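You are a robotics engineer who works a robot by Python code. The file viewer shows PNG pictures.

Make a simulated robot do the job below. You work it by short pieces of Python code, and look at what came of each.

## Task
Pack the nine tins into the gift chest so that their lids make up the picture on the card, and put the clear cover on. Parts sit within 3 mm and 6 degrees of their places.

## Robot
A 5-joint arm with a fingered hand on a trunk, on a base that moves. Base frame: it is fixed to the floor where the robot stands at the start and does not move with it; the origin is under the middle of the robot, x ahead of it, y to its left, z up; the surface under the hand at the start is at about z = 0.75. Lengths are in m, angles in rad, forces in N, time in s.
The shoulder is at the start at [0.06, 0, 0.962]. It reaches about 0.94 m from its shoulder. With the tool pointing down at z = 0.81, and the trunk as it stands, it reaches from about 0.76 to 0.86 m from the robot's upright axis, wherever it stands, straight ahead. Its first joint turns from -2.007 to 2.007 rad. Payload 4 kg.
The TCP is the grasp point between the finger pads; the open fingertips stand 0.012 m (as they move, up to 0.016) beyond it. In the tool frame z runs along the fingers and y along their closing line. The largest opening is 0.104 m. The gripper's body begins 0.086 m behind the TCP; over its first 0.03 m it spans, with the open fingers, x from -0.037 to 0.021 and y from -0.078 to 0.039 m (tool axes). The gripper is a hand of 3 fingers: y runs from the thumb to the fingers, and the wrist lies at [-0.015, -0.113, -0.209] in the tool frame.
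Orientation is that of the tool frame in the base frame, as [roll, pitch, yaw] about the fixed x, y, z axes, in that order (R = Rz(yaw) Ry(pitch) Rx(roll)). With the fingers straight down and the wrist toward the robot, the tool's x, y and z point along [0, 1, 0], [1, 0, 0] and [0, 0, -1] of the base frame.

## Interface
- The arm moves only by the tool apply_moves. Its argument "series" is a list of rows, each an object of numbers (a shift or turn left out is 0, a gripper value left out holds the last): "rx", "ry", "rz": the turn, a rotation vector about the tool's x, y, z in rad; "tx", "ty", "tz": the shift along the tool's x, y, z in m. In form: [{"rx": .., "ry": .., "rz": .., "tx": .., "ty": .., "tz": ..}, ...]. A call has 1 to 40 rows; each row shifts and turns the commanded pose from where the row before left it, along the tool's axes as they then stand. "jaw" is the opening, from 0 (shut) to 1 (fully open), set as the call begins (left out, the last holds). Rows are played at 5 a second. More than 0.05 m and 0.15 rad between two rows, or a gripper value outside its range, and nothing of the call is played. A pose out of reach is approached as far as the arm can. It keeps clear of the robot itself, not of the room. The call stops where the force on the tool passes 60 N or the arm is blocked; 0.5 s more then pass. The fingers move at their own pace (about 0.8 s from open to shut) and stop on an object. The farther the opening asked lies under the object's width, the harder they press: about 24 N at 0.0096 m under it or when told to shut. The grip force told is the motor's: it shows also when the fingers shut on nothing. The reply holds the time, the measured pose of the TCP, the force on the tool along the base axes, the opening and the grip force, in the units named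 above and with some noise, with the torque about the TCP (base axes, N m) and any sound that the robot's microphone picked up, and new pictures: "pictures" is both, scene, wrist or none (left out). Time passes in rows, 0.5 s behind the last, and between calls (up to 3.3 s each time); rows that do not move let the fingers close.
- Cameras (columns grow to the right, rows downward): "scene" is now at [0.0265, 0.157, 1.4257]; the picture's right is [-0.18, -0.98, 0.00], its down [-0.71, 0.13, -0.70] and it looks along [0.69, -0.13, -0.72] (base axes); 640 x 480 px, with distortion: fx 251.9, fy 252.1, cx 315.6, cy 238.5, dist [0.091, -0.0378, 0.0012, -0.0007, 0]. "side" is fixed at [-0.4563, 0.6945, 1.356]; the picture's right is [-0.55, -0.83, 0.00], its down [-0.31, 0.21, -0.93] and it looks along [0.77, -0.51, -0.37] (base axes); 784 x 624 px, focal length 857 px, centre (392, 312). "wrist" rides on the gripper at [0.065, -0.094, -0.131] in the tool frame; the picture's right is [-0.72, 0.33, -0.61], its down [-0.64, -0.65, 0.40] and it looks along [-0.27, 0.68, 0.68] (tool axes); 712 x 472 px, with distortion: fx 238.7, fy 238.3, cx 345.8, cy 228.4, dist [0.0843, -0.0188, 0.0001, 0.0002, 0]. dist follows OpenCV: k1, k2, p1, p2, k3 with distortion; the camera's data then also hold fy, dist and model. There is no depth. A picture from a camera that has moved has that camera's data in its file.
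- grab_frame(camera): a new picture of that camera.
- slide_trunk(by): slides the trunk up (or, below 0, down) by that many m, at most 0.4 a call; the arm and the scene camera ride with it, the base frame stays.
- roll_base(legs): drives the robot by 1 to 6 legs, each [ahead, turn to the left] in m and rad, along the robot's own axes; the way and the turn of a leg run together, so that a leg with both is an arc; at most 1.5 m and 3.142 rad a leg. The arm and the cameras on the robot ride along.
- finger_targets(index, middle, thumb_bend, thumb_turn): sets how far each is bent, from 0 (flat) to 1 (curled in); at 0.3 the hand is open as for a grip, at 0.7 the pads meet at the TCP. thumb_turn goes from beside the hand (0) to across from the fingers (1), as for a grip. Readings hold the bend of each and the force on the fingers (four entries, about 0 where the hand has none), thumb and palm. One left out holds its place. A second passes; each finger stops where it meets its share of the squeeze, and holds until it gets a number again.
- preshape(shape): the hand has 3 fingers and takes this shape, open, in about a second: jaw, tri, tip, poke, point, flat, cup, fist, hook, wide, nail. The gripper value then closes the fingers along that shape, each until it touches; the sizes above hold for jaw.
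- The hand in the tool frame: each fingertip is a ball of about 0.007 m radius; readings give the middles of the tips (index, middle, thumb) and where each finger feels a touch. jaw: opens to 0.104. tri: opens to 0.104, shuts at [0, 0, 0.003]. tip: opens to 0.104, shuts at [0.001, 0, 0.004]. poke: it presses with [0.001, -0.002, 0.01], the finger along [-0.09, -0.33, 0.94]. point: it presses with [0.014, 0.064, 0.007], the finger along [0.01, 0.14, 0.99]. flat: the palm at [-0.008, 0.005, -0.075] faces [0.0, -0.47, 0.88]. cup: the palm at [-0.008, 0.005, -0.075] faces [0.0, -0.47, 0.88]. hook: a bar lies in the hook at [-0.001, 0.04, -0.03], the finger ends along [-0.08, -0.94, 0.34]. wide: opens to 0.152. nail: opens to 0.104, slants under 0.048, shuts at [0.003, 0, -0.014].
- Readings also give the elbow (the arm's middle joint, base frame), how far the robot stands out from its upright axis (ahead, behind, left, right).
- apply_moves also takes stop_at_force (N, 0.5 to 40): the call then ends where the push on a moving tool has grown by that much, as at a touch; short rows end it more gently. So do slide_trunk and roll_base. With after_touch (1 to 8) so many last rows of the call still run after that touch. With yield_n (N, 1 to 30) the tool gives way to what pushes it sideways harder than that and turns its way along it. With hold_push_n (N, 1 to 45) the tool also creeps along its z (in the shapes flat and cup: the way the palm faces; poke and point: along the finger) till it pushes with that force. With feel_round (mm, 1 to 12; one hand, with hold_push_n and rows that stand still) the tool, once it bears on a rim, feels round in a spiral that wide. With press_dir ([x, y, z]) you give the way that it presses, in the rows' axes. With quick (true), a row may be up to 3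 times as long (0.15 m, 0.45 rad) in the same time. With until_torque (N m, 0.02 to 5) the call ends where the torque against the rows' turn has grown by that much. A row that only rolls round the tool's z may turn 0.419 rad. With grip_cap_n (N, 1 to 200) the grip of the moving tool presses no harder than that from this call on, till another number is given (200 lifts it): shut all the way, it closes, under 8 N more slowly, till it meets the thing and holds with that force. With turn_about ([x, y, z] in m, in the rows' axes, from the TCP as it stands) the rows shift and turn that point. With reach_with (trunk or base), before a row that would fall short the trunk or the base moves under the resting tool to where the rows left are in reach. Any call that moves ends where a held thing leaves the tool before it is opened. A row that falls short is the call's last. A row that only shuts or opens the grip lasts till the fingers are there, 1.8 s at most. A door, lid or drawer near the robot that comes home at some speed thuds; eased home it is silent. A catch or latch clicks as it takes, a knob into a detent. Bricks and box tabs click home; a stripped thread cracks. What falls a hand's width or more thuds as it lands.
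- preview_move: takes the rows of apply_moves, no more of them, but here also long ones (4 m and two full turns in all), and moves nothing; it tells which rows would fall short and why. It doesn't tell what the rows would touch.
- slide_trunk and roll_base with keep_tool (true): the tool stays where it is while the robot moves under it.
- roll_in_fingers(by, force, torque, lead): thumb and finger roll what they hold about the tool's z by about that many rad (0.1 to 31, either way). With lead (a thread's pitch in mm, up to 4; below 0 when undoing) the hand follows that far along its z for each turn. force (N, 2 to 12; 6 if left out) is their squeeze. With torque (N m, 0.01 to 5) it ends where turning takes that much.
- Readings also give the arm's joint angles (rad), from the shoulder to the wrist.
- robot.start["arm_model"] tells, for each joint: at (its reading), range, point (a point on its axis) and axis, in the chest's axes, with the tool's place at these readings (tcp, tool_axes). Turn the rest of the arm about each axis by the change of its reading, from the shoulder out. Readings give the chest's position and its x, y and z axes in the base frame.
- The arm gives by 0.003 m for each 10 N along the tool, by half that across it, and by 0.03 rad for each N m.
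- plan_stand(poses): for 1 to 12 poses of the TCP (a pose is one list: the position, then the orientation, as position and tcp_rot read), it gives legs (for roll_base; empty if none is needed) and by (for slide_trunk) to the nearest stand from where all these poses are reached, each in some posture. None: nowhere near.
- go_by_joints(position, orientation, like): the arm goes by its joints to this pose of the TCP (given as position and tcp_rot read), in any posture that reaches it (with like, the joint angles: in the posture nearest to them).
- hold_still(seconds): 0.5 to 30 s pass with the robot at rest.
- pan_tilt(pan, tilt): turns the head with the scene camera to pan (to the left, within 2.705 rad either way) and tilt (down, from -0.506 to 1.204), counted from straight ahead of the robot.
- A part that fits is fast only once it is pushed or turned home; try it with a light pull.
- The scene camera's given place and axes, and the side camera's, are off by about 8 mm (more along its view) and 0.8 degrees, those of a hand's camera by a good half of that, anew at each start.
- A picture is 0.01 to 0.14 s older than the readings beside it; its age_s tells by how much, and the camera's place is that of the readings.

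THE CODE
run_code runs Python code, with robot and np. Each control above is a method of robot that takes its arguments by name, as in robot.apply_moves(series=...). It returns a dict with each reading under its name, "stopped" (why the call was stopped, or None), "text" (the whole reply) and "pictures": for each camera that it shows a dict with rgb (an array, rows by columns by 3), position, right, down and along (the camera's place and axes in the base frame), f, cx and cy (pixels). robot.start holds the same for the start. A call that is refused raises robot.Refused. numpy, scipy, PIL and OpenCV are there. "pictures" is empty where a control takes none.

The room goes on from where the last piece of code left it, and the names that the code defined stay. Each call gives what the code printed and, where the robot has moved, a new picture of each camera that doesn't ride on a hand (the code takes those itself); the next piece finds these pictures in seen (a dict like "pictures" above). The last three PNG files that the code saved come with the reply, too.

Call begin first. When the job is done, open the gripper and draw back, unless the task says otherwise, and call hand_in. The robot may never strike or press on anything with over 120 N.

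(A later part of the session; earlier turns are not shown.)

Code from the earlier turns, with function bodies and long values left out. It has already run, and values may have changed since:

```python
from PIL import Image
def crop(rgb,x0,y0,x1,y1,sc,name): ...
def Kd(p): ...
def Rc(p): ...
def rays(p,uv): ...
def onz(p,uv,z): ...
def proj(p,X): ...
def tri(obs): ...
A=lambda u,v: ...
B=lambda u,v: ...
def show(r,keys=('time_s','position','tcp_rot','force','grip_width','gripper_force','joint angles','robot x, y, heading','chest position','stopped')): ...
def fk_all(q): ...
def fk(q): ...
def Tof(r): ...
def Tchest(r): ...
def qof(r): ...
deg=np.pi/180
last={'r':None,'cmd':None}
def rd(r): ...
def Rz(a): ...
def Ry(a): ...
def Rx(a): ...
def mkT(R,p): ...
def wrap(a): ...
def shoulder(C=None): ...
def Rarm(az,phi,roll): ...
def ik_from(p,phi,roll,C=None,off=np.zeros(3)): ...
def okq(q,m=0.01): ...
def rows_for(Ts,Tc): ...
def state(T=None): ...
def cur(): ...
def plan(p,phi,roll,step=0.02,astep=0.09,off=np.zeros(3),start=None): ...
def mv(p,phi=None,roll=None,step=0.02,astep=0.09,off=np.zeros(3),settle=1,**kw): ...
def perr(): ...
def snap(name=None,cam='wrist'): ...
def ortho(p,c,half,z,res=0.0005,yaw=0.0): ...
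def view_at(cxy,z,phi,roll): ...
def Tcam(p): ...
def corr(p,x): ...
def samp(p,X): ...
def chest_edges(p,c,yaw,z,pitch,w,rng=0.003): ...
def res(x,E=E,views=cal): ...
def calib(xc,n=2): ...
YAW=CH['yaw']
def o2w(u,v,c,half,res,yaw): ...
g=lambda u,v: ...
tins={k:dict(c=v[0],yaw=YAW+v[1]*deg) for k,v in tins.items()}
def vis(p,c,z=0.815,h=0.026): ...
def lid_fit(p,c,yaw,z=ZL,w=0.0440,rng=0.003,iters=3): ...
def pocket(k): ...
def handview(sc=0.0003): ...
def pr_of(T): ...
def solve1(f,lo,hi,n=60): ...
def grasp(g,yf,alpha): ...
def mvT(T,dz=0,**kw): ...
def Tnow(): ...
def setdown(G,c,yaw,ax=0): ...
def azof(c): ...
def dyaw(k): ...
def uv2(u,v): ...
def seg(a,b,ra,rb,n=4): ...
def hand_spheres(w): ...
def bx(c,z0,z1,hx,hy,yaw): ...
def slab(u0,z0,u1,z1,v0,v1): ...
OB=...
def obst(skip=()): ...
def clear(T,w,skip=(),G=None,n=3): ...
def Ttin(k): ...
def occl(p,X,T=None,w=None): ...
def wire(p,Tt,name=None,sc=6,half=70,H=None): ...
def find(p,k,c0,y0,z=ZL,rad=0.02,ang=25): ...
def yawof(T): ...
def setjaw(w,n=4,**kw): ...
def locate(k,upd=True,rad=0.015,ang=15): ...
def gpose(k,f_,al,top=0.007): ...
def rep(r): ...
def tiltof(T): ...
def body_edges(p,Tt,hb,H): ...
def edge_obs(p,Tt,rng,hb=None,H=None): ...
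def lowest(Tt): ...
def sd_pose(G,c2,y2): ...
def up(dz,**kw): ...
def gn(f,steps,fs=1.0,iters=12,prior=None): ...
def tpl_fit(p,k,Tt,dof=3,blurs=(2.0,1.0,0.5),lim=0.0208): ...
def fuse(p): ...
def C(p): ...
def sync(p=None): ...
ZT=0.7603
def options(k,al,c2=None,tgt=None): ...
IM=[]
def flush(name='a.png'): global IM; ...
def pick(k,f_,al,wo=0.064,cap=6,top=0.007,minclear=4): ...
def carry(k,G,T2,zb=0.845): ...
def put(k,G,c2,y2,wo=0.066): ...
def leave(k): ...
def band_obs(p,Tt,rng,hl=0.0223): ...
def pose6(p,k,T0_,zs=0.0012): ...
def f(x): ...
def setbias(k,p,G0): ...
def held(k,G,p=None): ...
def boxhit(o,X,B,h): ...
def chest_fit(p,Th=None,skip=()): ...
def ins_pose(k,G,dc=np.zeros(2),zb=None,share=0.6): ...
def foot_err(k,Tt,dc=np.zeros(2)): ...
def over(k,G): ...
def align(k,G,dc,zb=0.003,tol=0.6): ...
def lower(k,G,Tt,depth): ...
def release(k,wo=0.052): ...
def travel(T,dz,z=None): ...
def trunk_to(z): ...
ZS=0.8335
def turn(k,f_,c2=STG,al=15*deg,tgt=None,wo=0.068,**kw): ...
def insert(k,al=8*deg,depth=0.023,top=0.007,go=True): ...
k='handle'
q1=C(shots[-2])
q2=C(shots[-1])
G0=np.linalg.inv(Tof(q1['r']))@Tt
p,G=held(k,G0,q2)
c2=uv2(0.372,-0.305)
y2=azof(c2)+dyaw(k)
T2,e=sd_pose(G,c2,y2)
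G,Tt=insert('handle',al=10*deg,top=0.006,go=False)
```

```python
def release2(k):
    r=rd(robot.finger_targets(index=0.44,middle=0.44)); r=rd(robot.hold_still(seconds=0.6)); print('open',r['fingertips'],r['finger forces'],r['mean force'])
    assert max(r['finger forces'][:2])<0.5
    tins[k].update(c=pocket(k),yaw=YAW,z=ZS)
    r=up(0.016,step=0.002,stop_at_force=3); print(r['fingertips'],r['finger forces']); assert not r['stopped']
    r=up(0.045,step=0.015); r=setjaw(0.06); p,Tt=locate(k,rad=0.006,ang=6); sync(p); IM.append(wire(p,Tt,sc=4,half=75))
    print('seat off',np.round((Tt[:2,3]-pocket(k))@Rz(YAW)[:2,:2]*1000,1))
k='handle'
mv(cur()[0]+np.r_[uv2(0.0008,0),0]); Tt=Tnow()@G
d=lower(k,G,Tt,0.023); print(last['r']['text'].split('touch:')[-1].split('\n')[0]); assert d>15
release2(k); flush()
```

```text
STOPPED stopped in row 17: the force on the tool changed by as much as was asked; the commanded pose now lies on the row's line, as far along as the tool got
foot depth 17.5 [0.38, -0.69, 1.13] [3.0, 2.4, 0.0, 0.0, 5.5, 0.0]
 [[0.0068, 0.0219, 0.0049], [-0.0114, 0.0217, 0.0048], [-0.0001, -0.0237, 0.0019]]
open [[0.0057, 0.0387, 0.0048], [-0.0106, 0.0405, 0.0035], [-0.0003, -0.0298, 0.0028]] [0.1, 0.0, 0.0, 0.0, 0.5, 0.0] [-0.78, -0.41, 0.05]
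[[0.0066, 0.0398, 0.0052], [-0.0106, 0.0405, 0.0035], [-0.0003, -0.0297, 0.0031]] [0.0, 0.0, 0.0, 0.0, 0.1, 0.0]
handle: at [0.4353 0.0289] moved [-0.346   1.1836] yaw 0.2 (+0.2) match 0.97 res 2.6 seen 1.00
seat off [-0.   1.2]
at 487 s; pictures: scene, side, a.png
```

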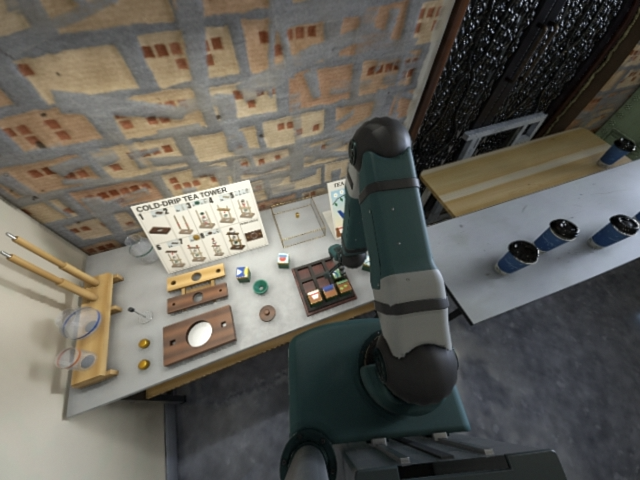

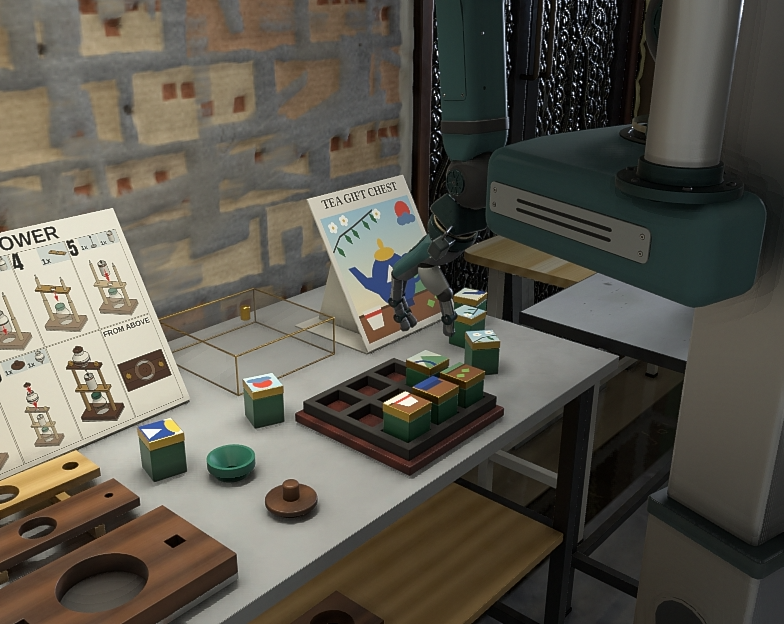

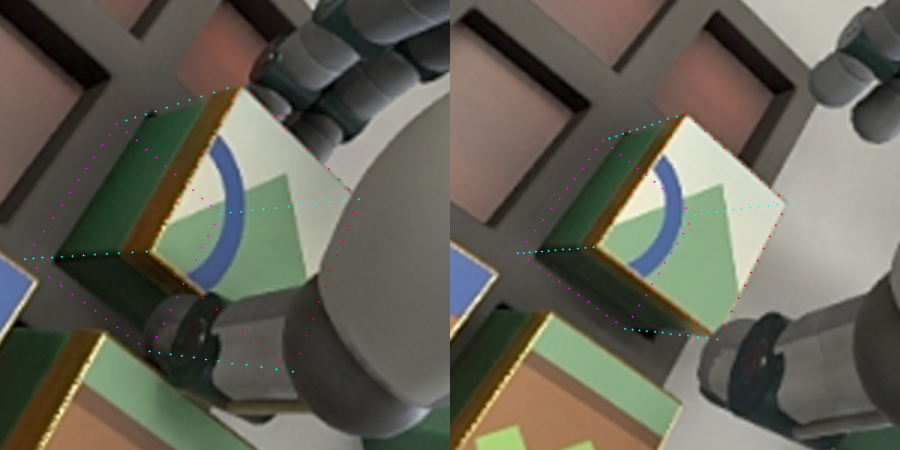

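```python
r=mv([0.46,0.05,0.97],np.pi-0.4,0); qa=C(view_at((0.52,-0.05),1.10,np.pi-0.45,0.0))
qb=C(view_at((0.50,0.22),1.10,np.pi-0.45,0.0))
qc=C(view_at((0.60,0.16),1.12,np.pi-0.3,0.0))
for q,n in ((qa,'a.png'),(qb,'b.png'),(qc,'c.png')): crop(q['rgb'],0,0,712,472,2,n)
```

```text
at 498 s; pictures: scene, side, a.png, b.png, c.png
```

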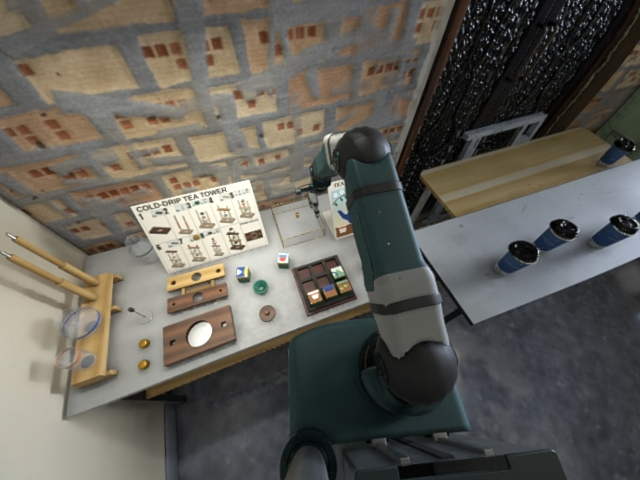

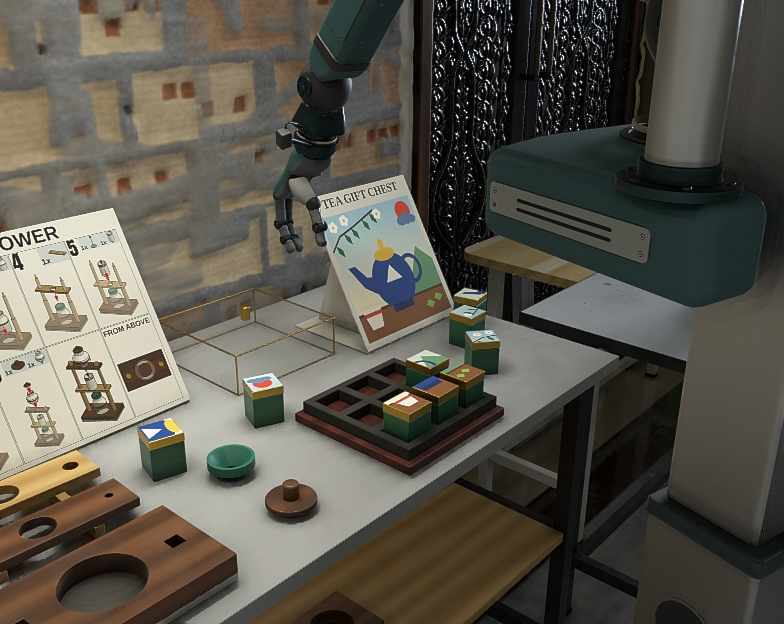

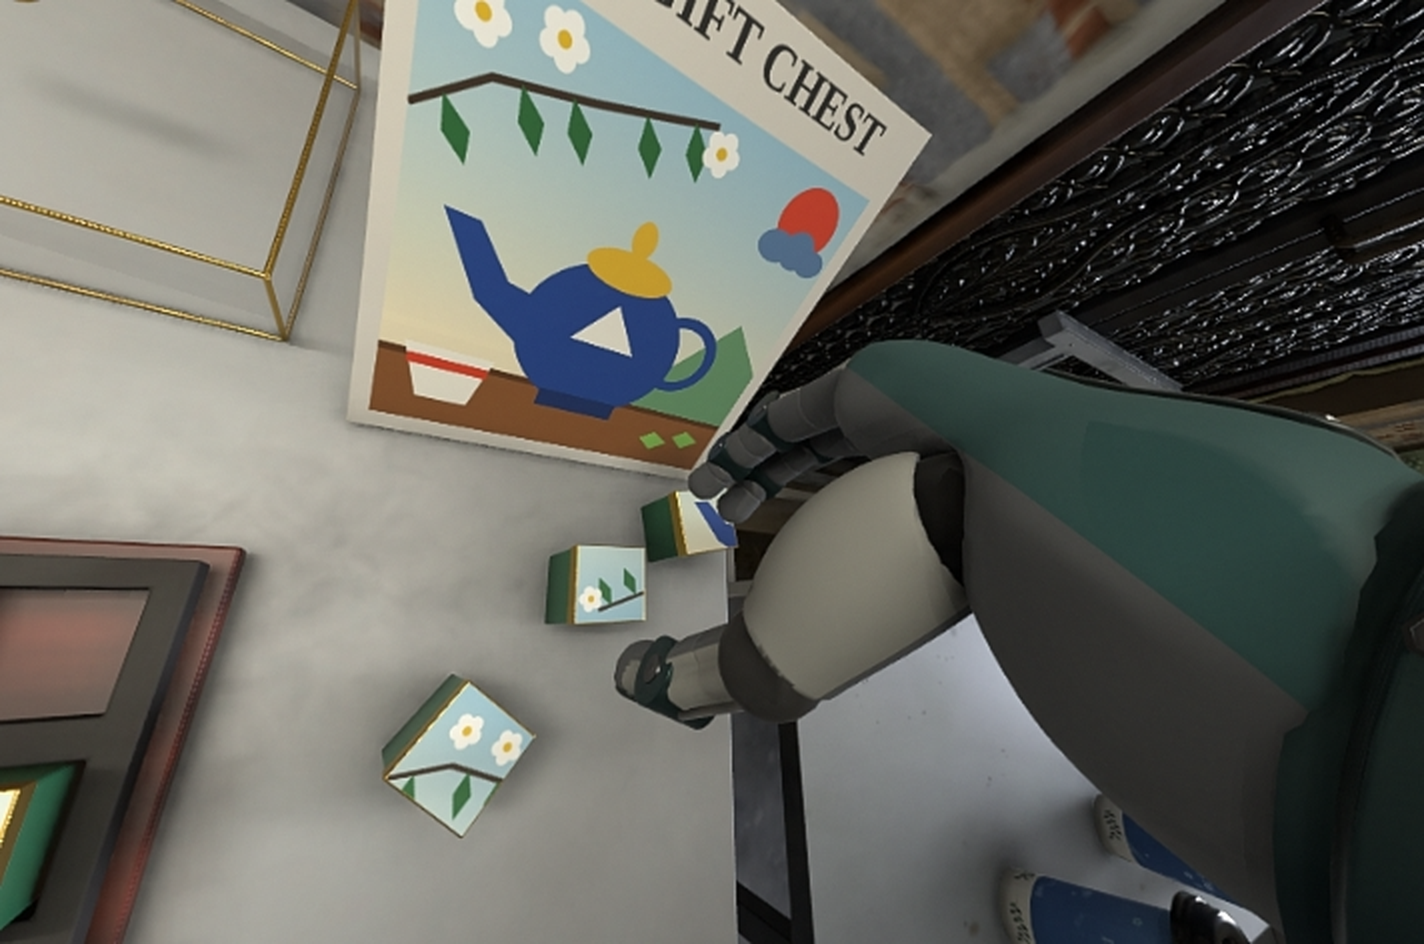

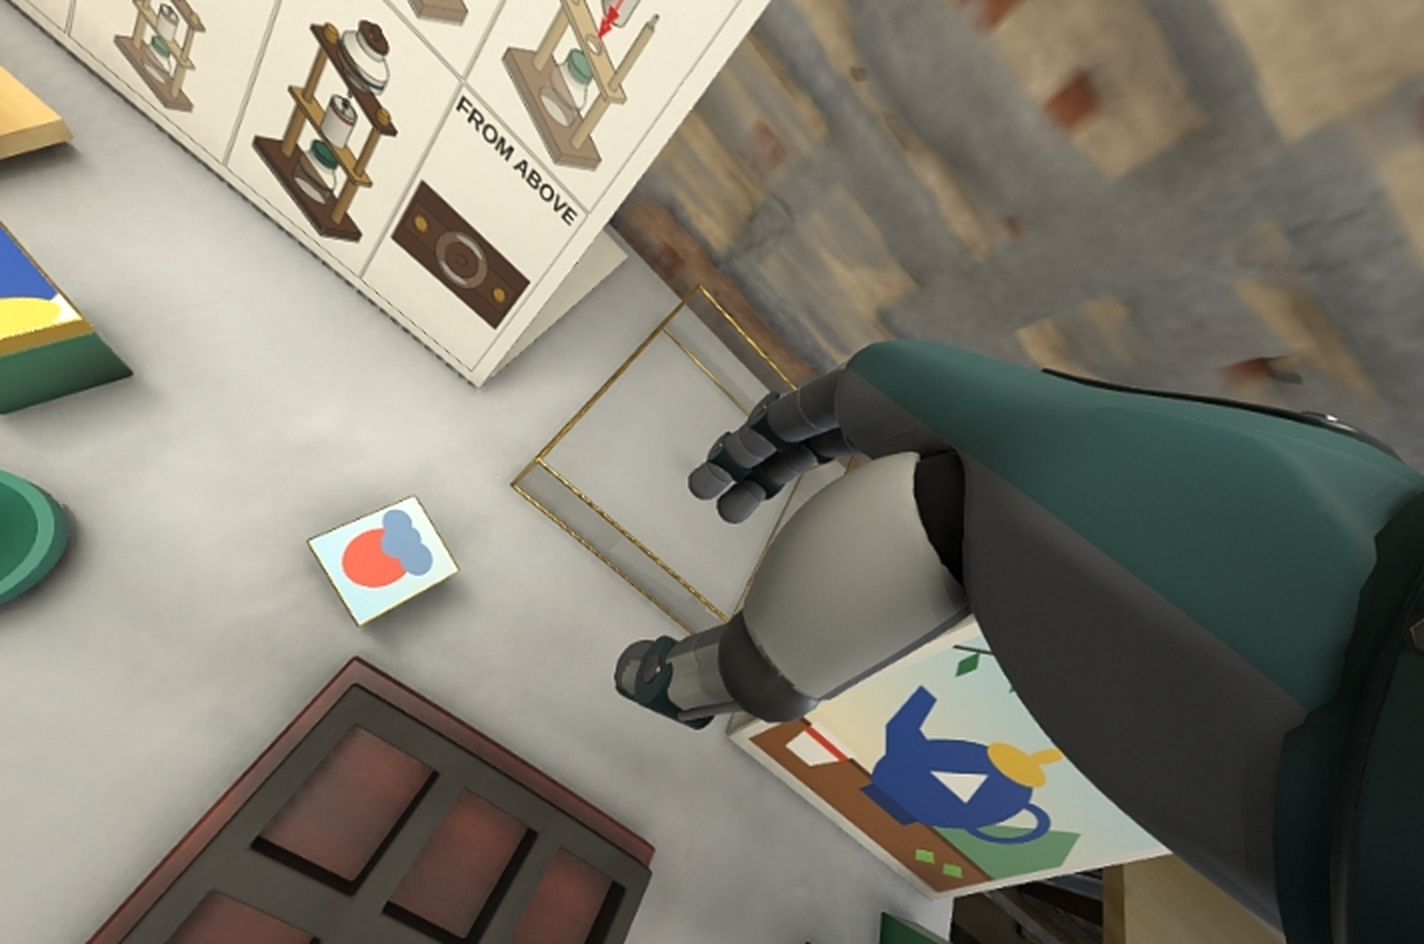

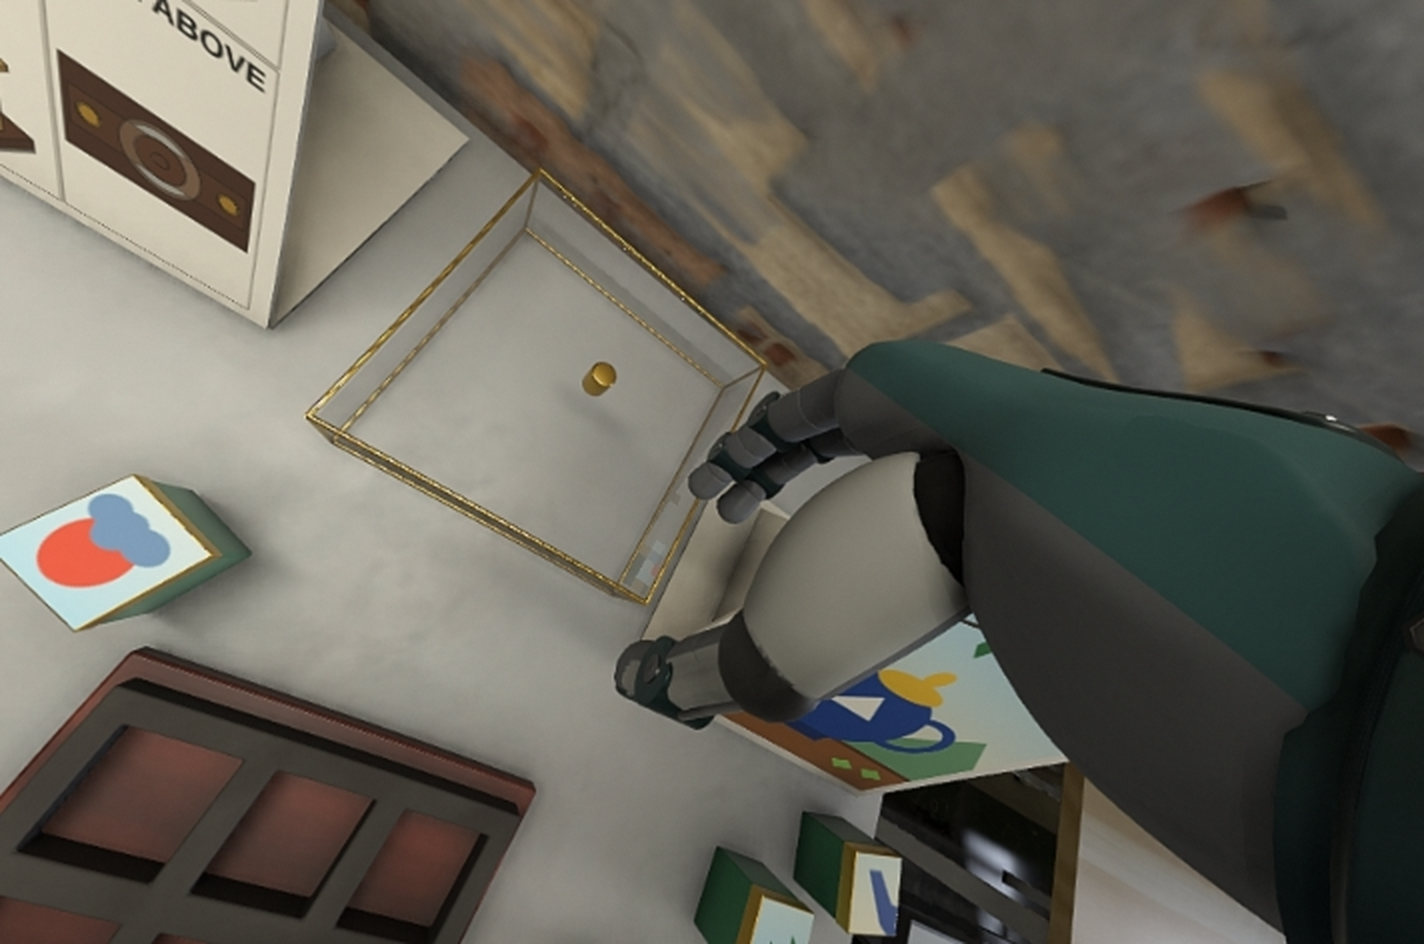

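```python
H2=lambda u,v:((u+.5)/2-.5,(v+.5)/2-.5)
def tuv(X): X=np.array(X); return np.round(np.r_[X[:2]@Rz(YAW)[:2,:2],X[2]],4)
pts={'card_bl':[(qa,(347,419)),(qb,(727,737))],'card_br':[(qb,(940,899)),(qc,(862,795))],'mount':[(qa,(741,325)),(qb,(1080,834)),(qc,(986,743))],'spouttip':[(qa,(444,205)),(qb,(923,686))],
'card2_br':[(qb,(480,386)),(qc,(270,327))],
'cov_nl_t':[(qb,(538,459)),(qc,(309,416))],'cov_nl_b':[(qb,(514,485)),(qc,(335,441))],'cov_fl_t':[(qb,(700,288)),(qc,(540,173))],'cov_fl_b':[(qb,(664,327)),(qc,(526,230))],
'cov_nr_t':[(qa,(268,276)),(qc,(646,600))],'cov_nr_b':[(qa,(286,338)),(qc,(617,591))],'cov_fr_b':[(qa,(358,87)),(qc,(722,391))]}
for k_,o in pts.items(): print(k_,tuv(tri([(q,H2(*uv)) for q,uv in o])))
print('cov_fr_t',tuv(onz(qc,H2(765,369),0.8245)[0]),'knob',tuv(onz(qc,H2(603,376),0.846)[0]))
```

```text
card_bl [ 0.6075 -0.1543  0.7677]
card_br [ 0.609  -0.3902  0.7754]
mount [ 0.6753 -0.3525  0.8884]
spouttip [ 0.6758 -0.1819  0.8895]
card2_br [0.6936 0.1408 0.7605]
cov_nl_t [0.6541 0.0803 0.8225]
cov_nl_b [0.6543 0.0793 0.7591]
cov_fl_t [0.8527 0.0762 0.8249]
cov_fl_b [0.8518 0.0754 0.7642]
cov_nr_t [ 0.6527 -0.1195  0.8258]
cov_nr_b [ 0.6532 -0.1201  0.7647]
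cov_fr_b [ 0.8447 -0.1211  0.7691]
cov_fr_t [ 0.8483 -0.1242  0.8245] knob [ 0.752  -0.0218  0.846 ]
at 498 s; pictures: none, as the robot has not moved
```

```python
OB['card']=slab(0.607,0.758,0.742,0.998,-0.152,-0.395)
OB['card2']=slab(0.695,0.758,0.845,1.03,0.138,0.56)
OB['cover']=bx(uv2(0.7525,-0.0215),ZT,0.826,0.102,0.102,YAW); OB['knob']=bx(uv2(0.7525,-0.0215),0.82,0.85,0.01,0.01,YAW)
for al in (15,10,5):
    print(al); options('spout',al*deg,uv2(0.375,-0.31),tgt=18*deg)
options('branch',15*deg,uv2(0.375,-0.31))
options('branch',15*deg,uv2(0.40,-0.33))
```

```text
15
spout   f0 th  -23 phi  148 roll   -49 True [(4.9, 'card')] -> tilt  15.3 phi  157 roll   -21 True [(51.8, 'flow')]
spout   f1 th   26 phi  213 roll  -128 False [(-1.7, 'branch')] -> tilt -19.3 phi  204 roll   -92 True [(-12.9, 'flow')]
spout   f2 th  -27 phi  214 roll   126 False [(20.9, 'card')] -> tilt -20.7 phi  203 roll   163 True [(30.4, 'flow')]
spout   f3 th   20 phi  151 roll    44 True [(9.5, 'branch')] -> tilt  14.4 phi  160 roll    72 True [(49.3, 'flow')]
10
spout   f0 th  -30 phi  141 roll   -52 True [(8.3, 'card')] -> tilt  19.4 phi  151 roll   -22 True [(52.7, 'flow')]
spout   f1 th   33 phi  222 roll  -125 False [(-20.4, 'card')] -> tilt -25.5 phi  210 roll   -85 True [(-18.2, 'flow')]
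spout   f2 th  -35 phi  223 roll   123 False [(19.9, 'card')] -> tilt -27.8 phi  208 roll   163 True [(24.1, 'flow')]
spout   f3 th   26 phi  144 roll    46 True [(7.6, 'branch')] -> tilt  18.2 phi  155 roll    75 True [(52.5, 'flow')]
5
spout   f0 th  -37 phi  132 roll   -55 True [(11.8, 'card')] -> tilt  24.1 phi  146 roll   -24 True [(54.1, 'flow')]
spout   f1 th   43 phi  231 roll  -120 False [(-31.4, 'card')] -> tilt -33.5 phi  216 roll   -76 True [(-23.9, 'flow')]
spout   f2 th  -46 phi  234 roll   117 False [(19.4, 'card')] -> tilt -37.4 phi  213 roll   164 True [(16.2, 'flow')]
spout   f3 th   32 phi  136 roll    49 True [(5.9, 'branch')] -> tilt  22.4 phi  150 roll    79 True [(53.6, 'flow')]
branch  f0 th  -17 phi  208 roll   141 True [(30.9, 'flow')] -> tilt  15.2 phi  158 roll    -5 True [(55.1, 'flow')]
branch  f1 th   30 phi  143 roll    58 True [(3.3, 'spout')] -> tilt -28.3 phi  208 roll   -71 True [(-19.9, 'flow')]
branch  f2 th  -15 phi  153 roll   -36 True [(31.0, 'spout')] -> tilt -16.2 phi  202 roll  -177 False [(37.4, 'flow')]
branch  f3 th   44 phi  228 roll  -111 False [(-27.1, 'card')] -> tilt  22.2 phi  139 roll    99 True [(56.9, 'flow')]
branch  f0 th  -17 phi  208 roll   141 True [(30.9, 'flow')] -> tilt  15.3 phi  158 roll    -4 True [(55.5, 'flow')]
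branch  f1 th   30 phi  143 roll    58 True [(3.3, 'spout')] -> tilt -28.0 phi  208 roll   -71 True [(-0.2, 'flow')]
branch  f2 th  -15 phi  153 roll   -36 True [(31.0, 'spout')] -> tilt -16.1 phi  202 roll  -178 False [(37.9, 'flow')]
branch  f3 th   44 phi  228 roll  -111 False [(-27.1, 'card')] -> tilt  22.6 phi  139 roll   100 True [(57.4, 'flow')]
at 498 s; pictures: none, as the robot has not moved
```

```python
k='branch'; T,th=gpose(k,0,15*deg); phi,roll,_=pr_of(T); print(ik_from(T[:3,3],phi,roll)[0],clear(T,0.064,skip=(k,'table')), clear(mkT(np.eye(3),[0,0,0.11])@T,0.064,skip=(k,'table')))
mv([0.50,0.0,0.95],np.pi-0.2,0)
trunk_to(1.27)
turn(k,0,c2=uv2(0.365,-0.32)); flush()
```

```text
[0.322  1.6398 0.699  1.2833 2.458 ] [(30.9, 'flow'), (32.4, 'spout'), (61.7, 'card')] [(91.7, 'flow'), (103.6, 'spout'), (115.6, 'card')]
pick branch theta -16.8 [(30.9, 'flow'), (32.5, 'spout'), (61.7, 'card')]
branch: at [ 0.5769 -0.1574] moved [-0.5315  0.431 ] yaw -177.7 (-0.0) match 0.91 res 2.6 seen 1.00
branch: at [ 0.5773 -0.1567] moved [0.3963 0.6212] yaw -177.6 (+0.1) match 0.59 res 6.4 seen 0.81
bias [-0.1  0.2  0.2] [-0.1 -0.8  0.4]
grip 0.0421 [3.4, 2.2, 0.0, 0.0, 5.7, 0.1]
held branch: lid at [ 0.5755 -0.1565  0.8276] tilt [  1.1 178.1] yaw -178.2; in grip moved [0.4 0.2 0.1] rot [ 0.4  1.  -0.6] edges 35 res 0.62 7.4
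tilt 15.530258709798737 [(30.3, 'table'), (68.6, 'flow'), (121.7, 'spout')]
way (48.4, 'flow')
held branch: lid at [ 0.4265 -0.2293  0.9152] tilt [  13.7 -112.3] yaw -42.0; in grip moved [ 0.6 -0.5 -0.5] rot [-1.8  1.4  1.1] edges 35 res 0.43 8.4
put tilt 14.4 [156.  -3.  -0.] [(68.3, 'flow'), (122.3, 'spout'), (150.6, 'leaf')]
STOPPED stopped in row 10: the force on the tool changed by as much as was asked; the commanded pose now lies on the row's line, as far along as the tool got
touch at -0.001810292232500843 True
branch: at [ 0.4348 -0.2168] moved [-0.8583 -2.6038] yaw -43.2 (+0.2) match 0.77 res 2.8 seen 0.96
[(9.3, 'branch'), (30.4, 'table'), (89.9, 'flow')]
branch: at [ 0.4353 -0.216 ] moved [0.5025 0.7419] yaw -43.1 (+0.0) match 0.96 res 2.3 seen 1.00
yaw error 0.5
at 540 s; pictures: scene, side, a.png
```

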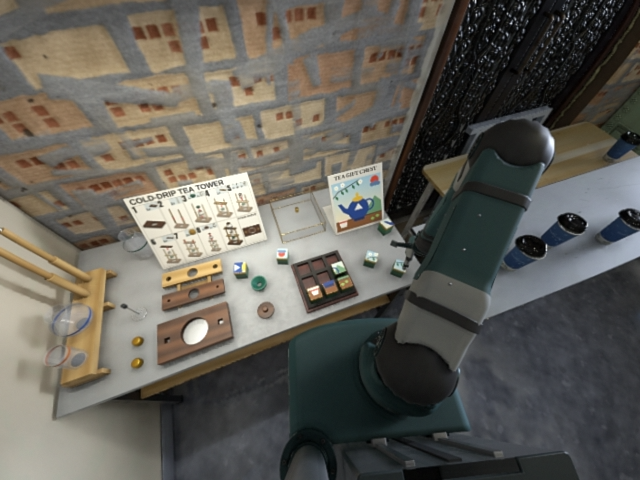

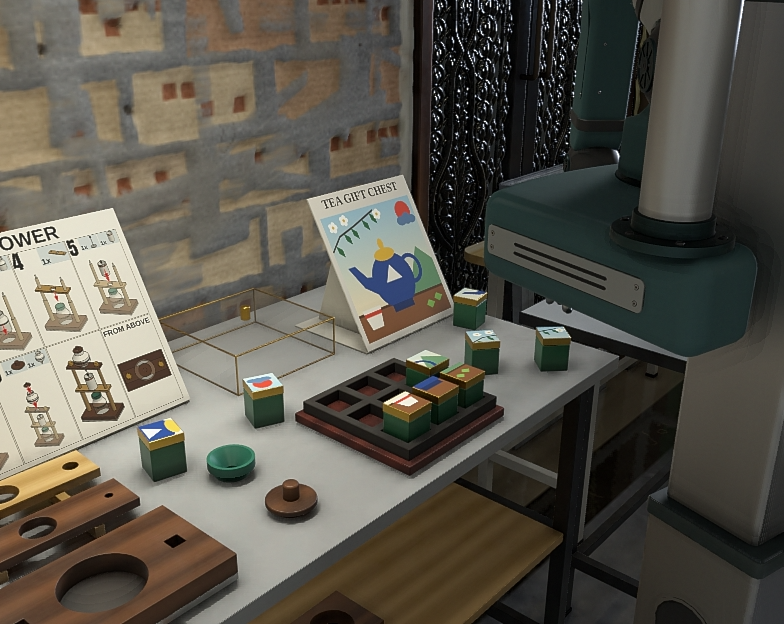

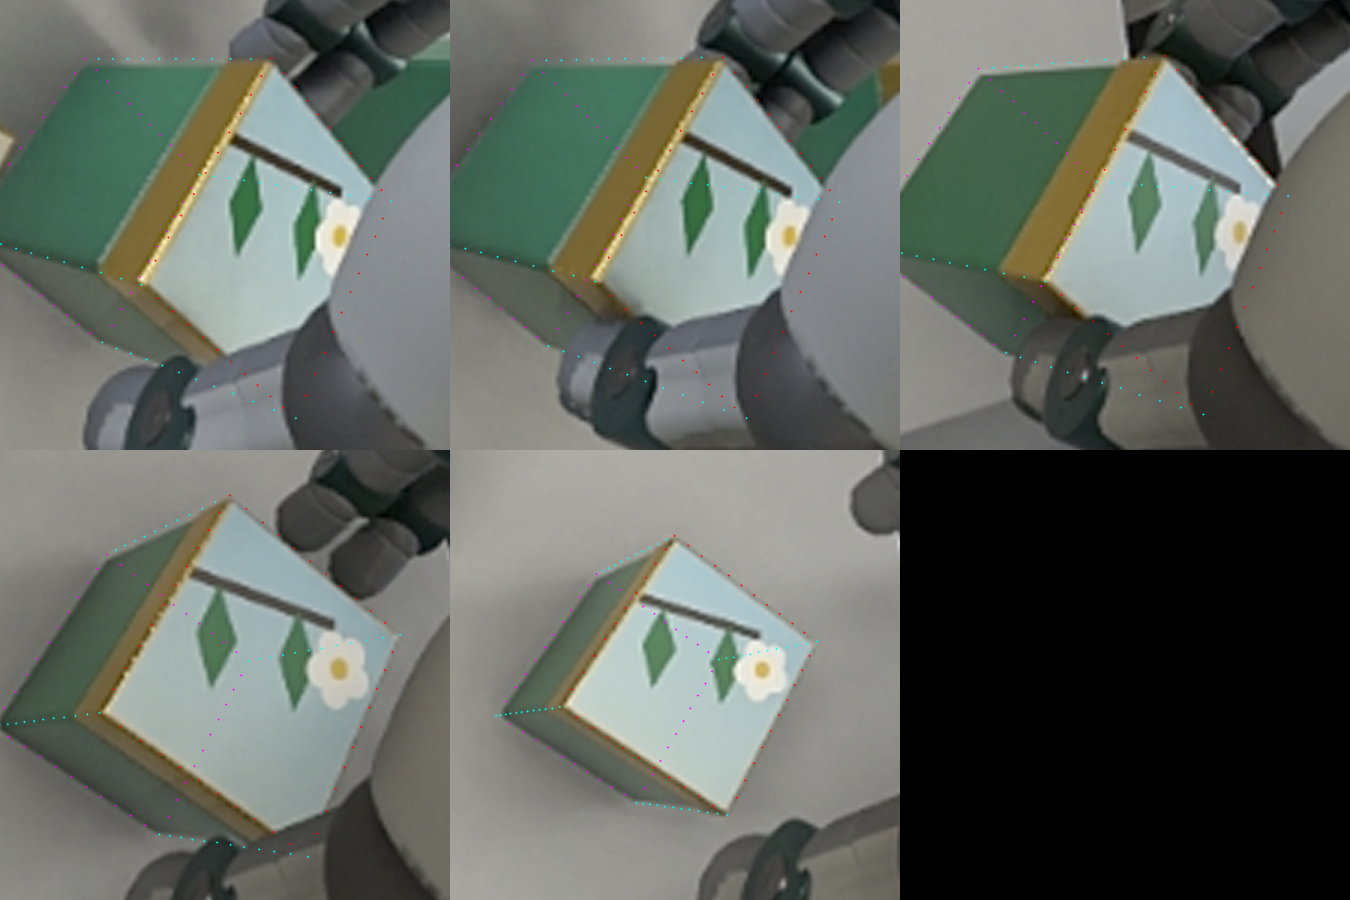

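```python
k='spout'; c2=uv2(0.505,-0.325); options(k,15*deg,c2,tgt=17*deg)
turn(k,3,c2=c2,tgt=17*deg,wo=0.07); flush()
options(k,15*deg,c2)
```

```text
spout   f0 th  -23 phi  148 roll   -49 True [(4.9, 'card')] -> tilt  15.6 phi  157 roll   -20 True [(55.2, 'flow')]
spout   f1 th   26 phi  214 roll  -128 False [(1.1, 'card')] -> tilt -19.1 phi  204 roll   -92 True [(49.8, 'flow')]
spout   f2 th  -27 phi  214 roll   126 False [(20.9, 'card')] -> tilt -20.7 phi  203 roll   164 True [(18.2, 'flow')]
spout   f3 th   20 phi  151 roll    44 True [(32.3, 'card')] -> tilt  15.3 phi  160 roll    74 True [(58.9, 'flow')]
pick spout theta 20.2 [(32.3, 'card'), (119.9, 'flow'), (124.0, 'branch')]
spout: at [ 0.6399 -0.2127] moved [-0.3112  0.9248] yaw 10.7 (-0.4) match 0.72 res 3.4 seen 0.87
spout: at [ 0.6393 -0.2131] moved [-0.566 -0.368] yaw 11.0 (+0.3) match 0.71 res 5.5 seen 0.92
bias [0.  0.1 0.3] [-0.4  0.5 -0.1]
grip 0.0416 [3.6, 1.8, 0.1, 0.0, 5.1, 0.1]
held spout: lid at [ 0.6402 -0.2134  0.8282] tilt [  1.7 -32.4] yaw 11.8; in grip moved [ 0.1  0.3 -0.2] rot [1.4 0.8 0.9] edges 12 res 0.16 5.0
tilt 17.006695808121403 [(16.6, 'table'), (59.0, 'flow'), (67.3, 'branch')]
way (70.1, 'card')
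held spout: lid at [ 0.5712 -0.2013  0.9133] tilt [ 17.9 -95.9] yaw -17.8; in grip moved [ 0.5 -0.7 -0.9] rot [ 0.9 -1.   0.1] edges 12 res 0.42 9.6
put tilt 18.2 [160.  75.   0.] [(59.1, 'flow'), (69.0, 'branch'), (72.5, 'card')]
touch at -6.278779147439462e-05 False
spout: at [ 0.5726 -0.1807] moved [0.4788 1.9082] yaw -16.6 (+0.9) match 0.53 res 6.3 seen 0.72
[(3.9, 'spout'), (16.9, 'table'), (69.1, 'branch')]
spout: at [ 0.5721 -0.1811] moved [-0.5136 -0.4371] yaw -16.7 (-0.1) match 0.79 res 4.2 seen 0.90
yaw error 25.7
spout   f0 th   -7 phi  157 roll   -19 True [(45.4, 'flow')] -> tilt   9.6 phi  158 roll     6 True [(43.5, 'flow')]
spout   f2 th   -7 phi  203 roll   161 True [(28.8, 'flow')] -> tilt -12.0 phi  202 roll  -168 True [(21.3, 'flow')]
at 569 s; pictures: scene, side, a.png
```

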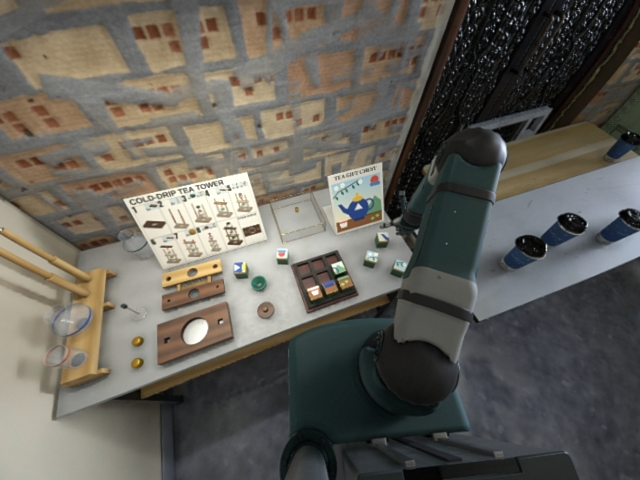

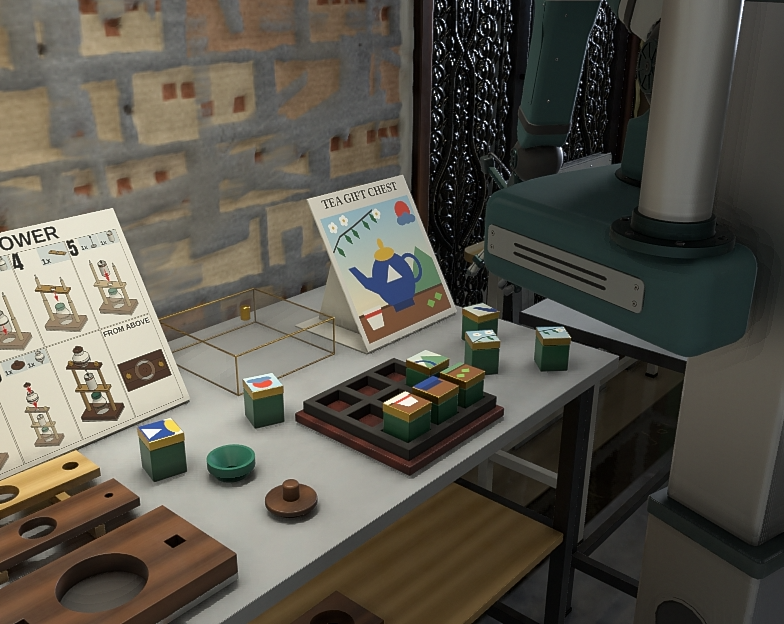

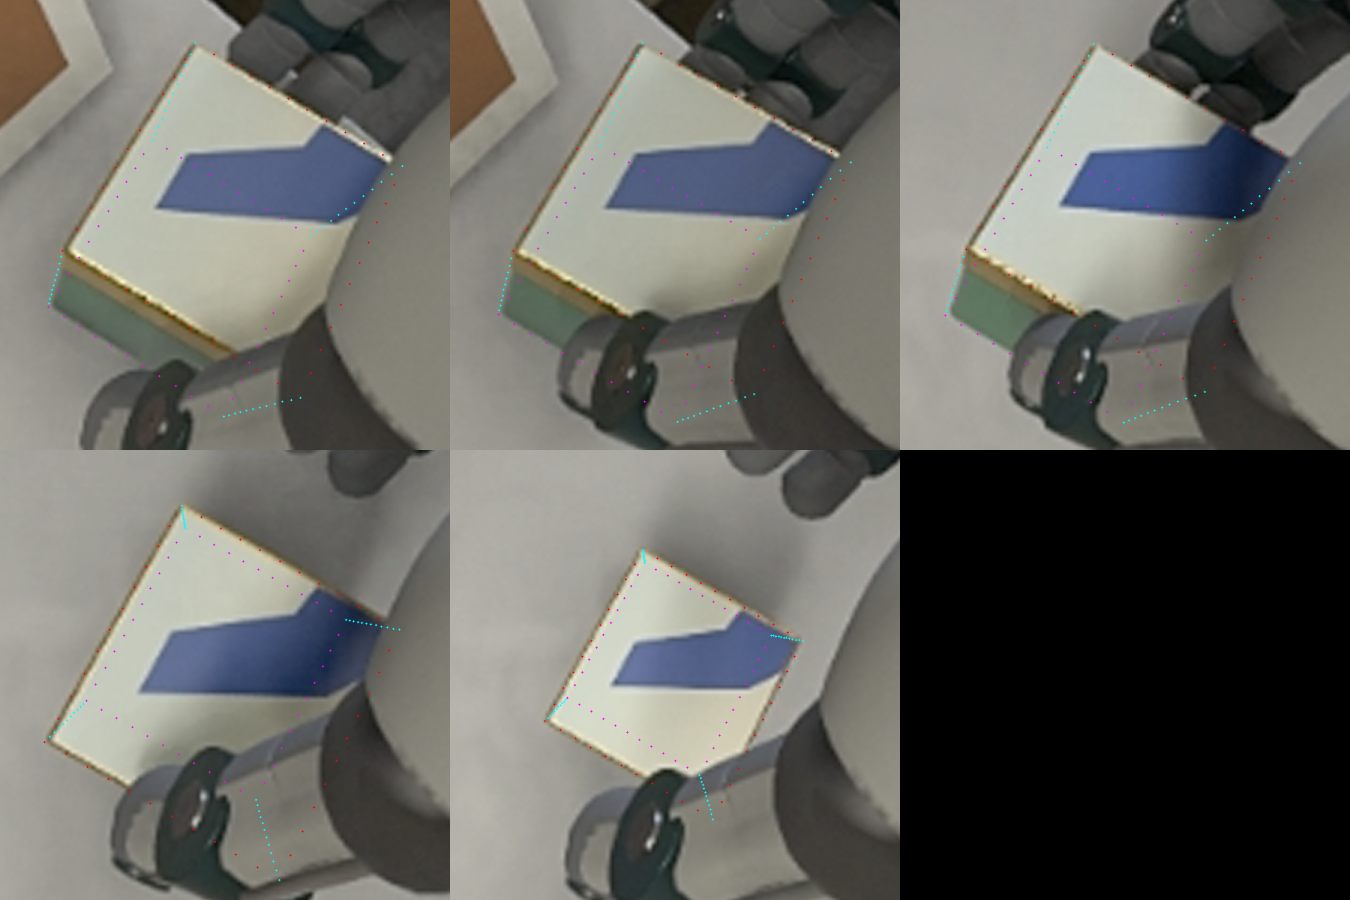

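```python
turn(k,0,c2=c2); flush()
```

```text
pick spout theta -7.4 [(45.4, 'flow'), (53.6, 'card'), (67.7, 'branch')]
spout: at [ 0.5728 -0.18  ] moved [0.7545 1.1495] yaw -16.6 (+0.1) match 0.97 res 2.3 seen 1.00
spout: at [ 0.5724 -0.1814] moved [-0.4673 -1.429 ] yaw -16.6 (-0.0) match 0.80 res 6.5 seen 0.82
spout: at [ 0.5726 -0.1809] moved [0.2019 0.5646] yaw -16.6 (-0.0) match 0.80 res 6.0 seen 0.82
bias [-0.3  0.6  0.8] [-0.7 -0.5 -0. ]
grip 0.0441 [3.1, 2.2, 0.0, 0.0, 5.1, 0.0]
held spout: lid at [ 0.5741 -0.1819  0.8283] tilt [  1.9 -57.1] yaw -17.4; in grip moved [ 1.8 -0.7 -0.2] rot [ 1.6  1.1 -0.8] edges 35 res 0.36 6.0
tilt 11.182271034890483 [(29.6, 'table'), (41.2, 'flow'), (68.1, 'card')]
way (73.0, 'flow')
held spout: lid at [ 0.5662 -0.192   0.9151] tilt [   9.2 -113.7] yaw -42.2; in grip moved [ 0.3  0.7 -0.2] rot [-1.8  0.8  0.1] edges 35 res 0.27 5.6
put tilt 9.6 [156.   6.   0.] [(40.6, 'flow'), (67.8, 'card'), (69.1, 'branch')]
STOPPED stopped in row 11: the force on the tool changed by as much as was asked; the commanded pose now lies on the row's line, as far along as the tool got
touch at -0.0015947194035909051 True
spout: at [ 0.5696 -0.1876] moved [-2.4599 -5.0203] yaw -41.4 (+1.1) match 0.90 res 4.3 seen 0.92
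[(9.5, 'spout'), (28.0, 'table'), (41.1, 'flow')]
spout: at [ 0.5691 -0.1877] moved [-0.5683 -0.0929] yaw -41.5 (-0.0) match 0.97 res 2.2 seen 1.00
yaw error 1.7
at 601 s; pictures: scene, side, a.png
```

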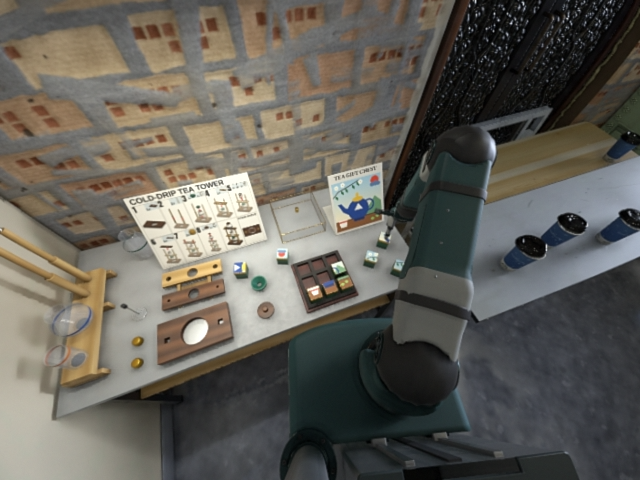

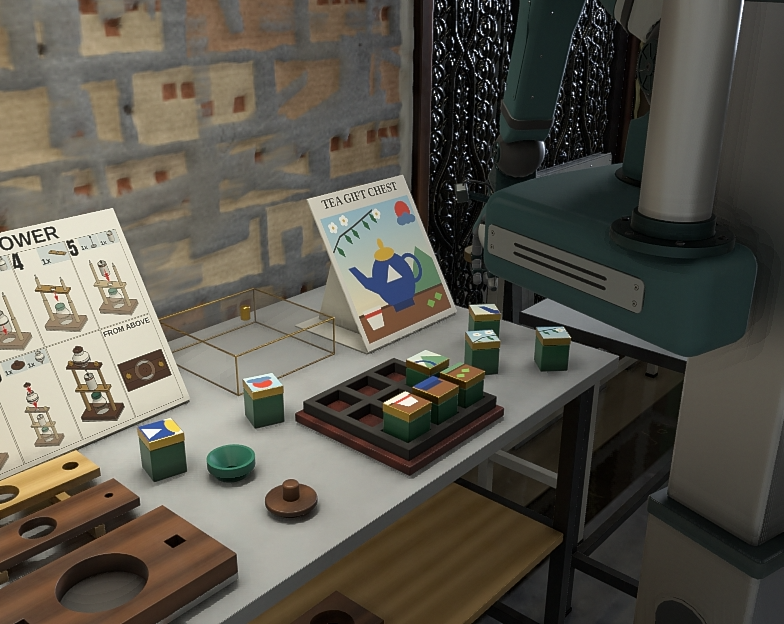

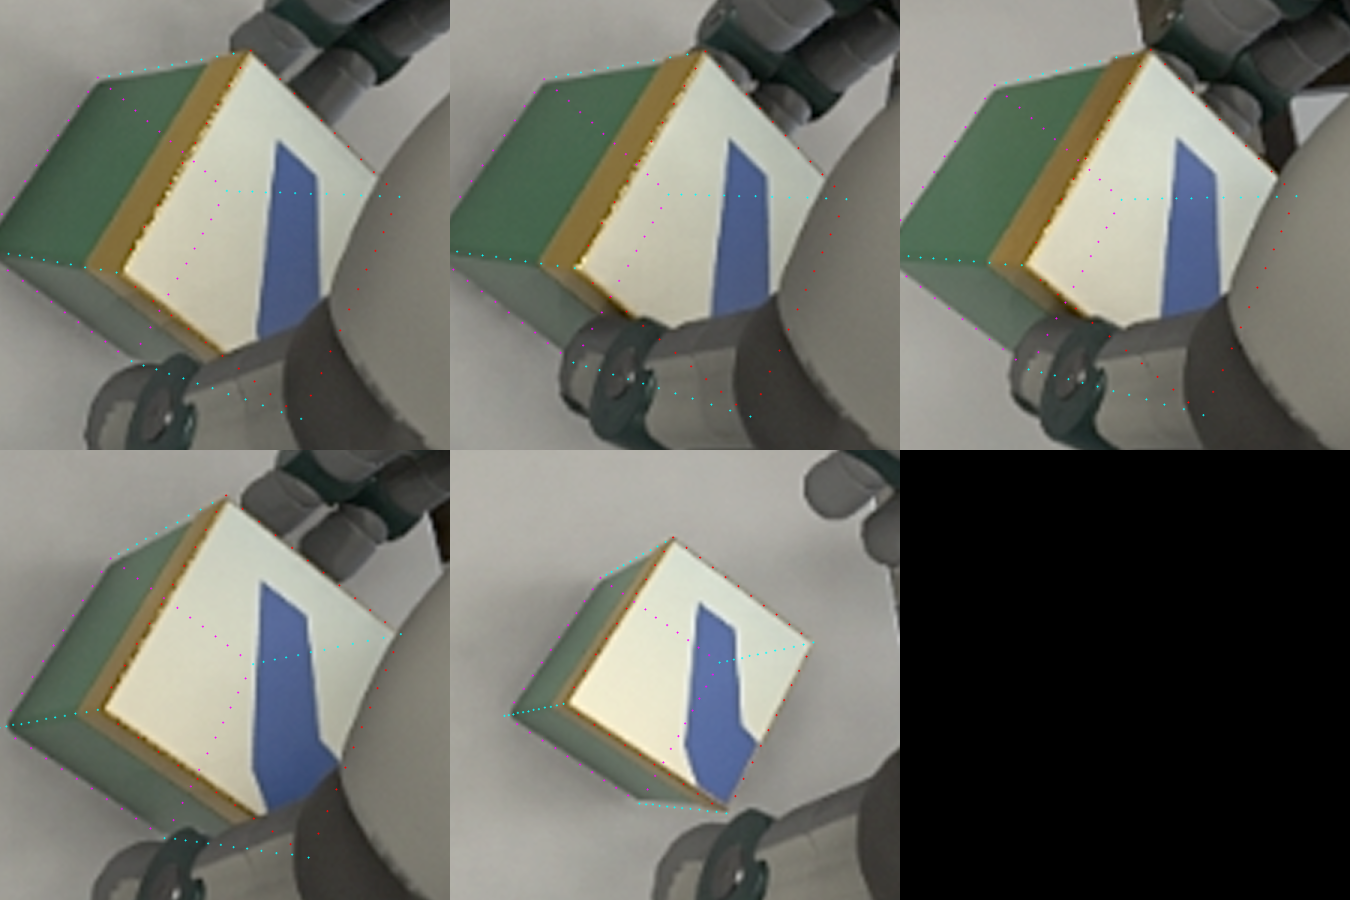

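```python
def finish(k,G):
    mv(cur()[0]+np.r_[uv2(0.0004,0),0]); Tt=Tnow()@G
    d=lower(k,G,Tt,0.023); assert d>15
    release2(k)
trunk_to(1.29)
G,Tt=insert(k,al=10*deg,top=0.006,go=False); finish(k,G); flush()
```

```text
pick spout theta 2.3 [(41.4, 'flow'), (69.6, 'card'), (70.5, 'branch')]
spout: at [ 0.5697 -0.1877] moved [0.5957 0.0223] yaw -41.5 (+0.0) match 0.96 res 2.1 seen 0.98
spout: at [ 0.5704 -0.1877] moved [ 0.6988 -0.0021] yaw -41.7 (-0.2) match 0.84 res 5.9 seen 0.86
spout: at [ 0.5707 -0.1878] moved [ 0.2891 -0.0827] yaw -41.4 (+0.3) match 0.89 res 5.1 seen 0.90
bias [-0.6  0.5  1.1] [-0.7 -0.5  0.1]
grip 0.0422 [3.5, 2.1, 0.0, 0.0, 5.7, 0.0]
held spout: lid at [ 0.5698 -0.1893  0.8275] tilt [  0.9 -79.4] yaw -41.2; in grip moved [ 0.  -0.8 -0.1] rot [0.8 0.6 0.1] edges 34 res 0.20 4.8
insert tilt 0.8 yaw 1.2 [152.   5.   0.]
way (25.2, 'handle')
held spout: lid at [0.4042 0.1454 0.9161] tilt [  1.2 -54.2] yaw 0.5; in grip moved [ 0.2  0.2 -0. ] rot [ 0.2  0.5 -0.5] edges 34 res 0.31 4.8
held spout: lid at [0.4028 0.1449 0.8588] tilt [  0.8 -60.5] yaw 1.6; in grip moved [0.  0.1 0.1] rot [0.1 0.  0.3] edges 33 res 0.33 4.8
few chest edges 5
foot off [-1.5  0.4  7.4]
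held spout: lid at [0.4053 0.1449 0.855 ] tilt [  0.7 -56.7] yaw 1.4; in grip moved [ 0.1 -0.  -0.1] rot [ 0.   0.1 -0.1] edges 33 res 0.41 4.8
few chest edges 5
foot off [ 0.9 -0.3  3.5]
held spout: lid at [0.4045 0.1444 0.854 ] tilt [  0.8 -90.5] yaw 1.6; in grip moved [ 0. -0. -0.] rot [0.  0.  0.1] edges 33 res 0.42 4.8
few chest edges 5
foot off [ 0.5 -0.4  2.5]
[(0.008, [(1.3, 'cup'), (25.9, 'chest')]), (0.012, [(0.3, 'cup'), (21.9, 'chest')]), (0.018, [(-0.8, 'cup'), (15.9, 'chest')])]
STOPPED stopped in row 17: the force on the tool changed by as much as was asked; the commanded pose now lies on the row's line, as far along as the tool got
foot depth 17.8 [-0.37, -0.14, -0.78] [3.5, 2.2, 0.0, 0.0, 5.6, 0.0]
open [[0.0057, 0.0409, 0.0044], [-0.0113, 0.0401, 0.004], [-0.0002, -0.03, 0.0034]] [0.0, 0.0, 0.0, 0.0, 0.2, 0.0] [-0.46, 0.32, 0.0]
[[0.0057, 0.0409, 0.0044], [-0.0113, 0.0401, 0.004], [-0.0002, -0.03, 0.0034]] [0.0, 0.0, 0.0, 0.1, 0.0, 0.0]
spout: at [0.4054 0.145 ] moved [ 1.4152 -0.5679] yaw -0.4 (-0.4) match 0.97 res 2.0 seen 0.96
seat off [ 1.2 -0.9]
at 639 s; pictures: scene, side, a.png
```

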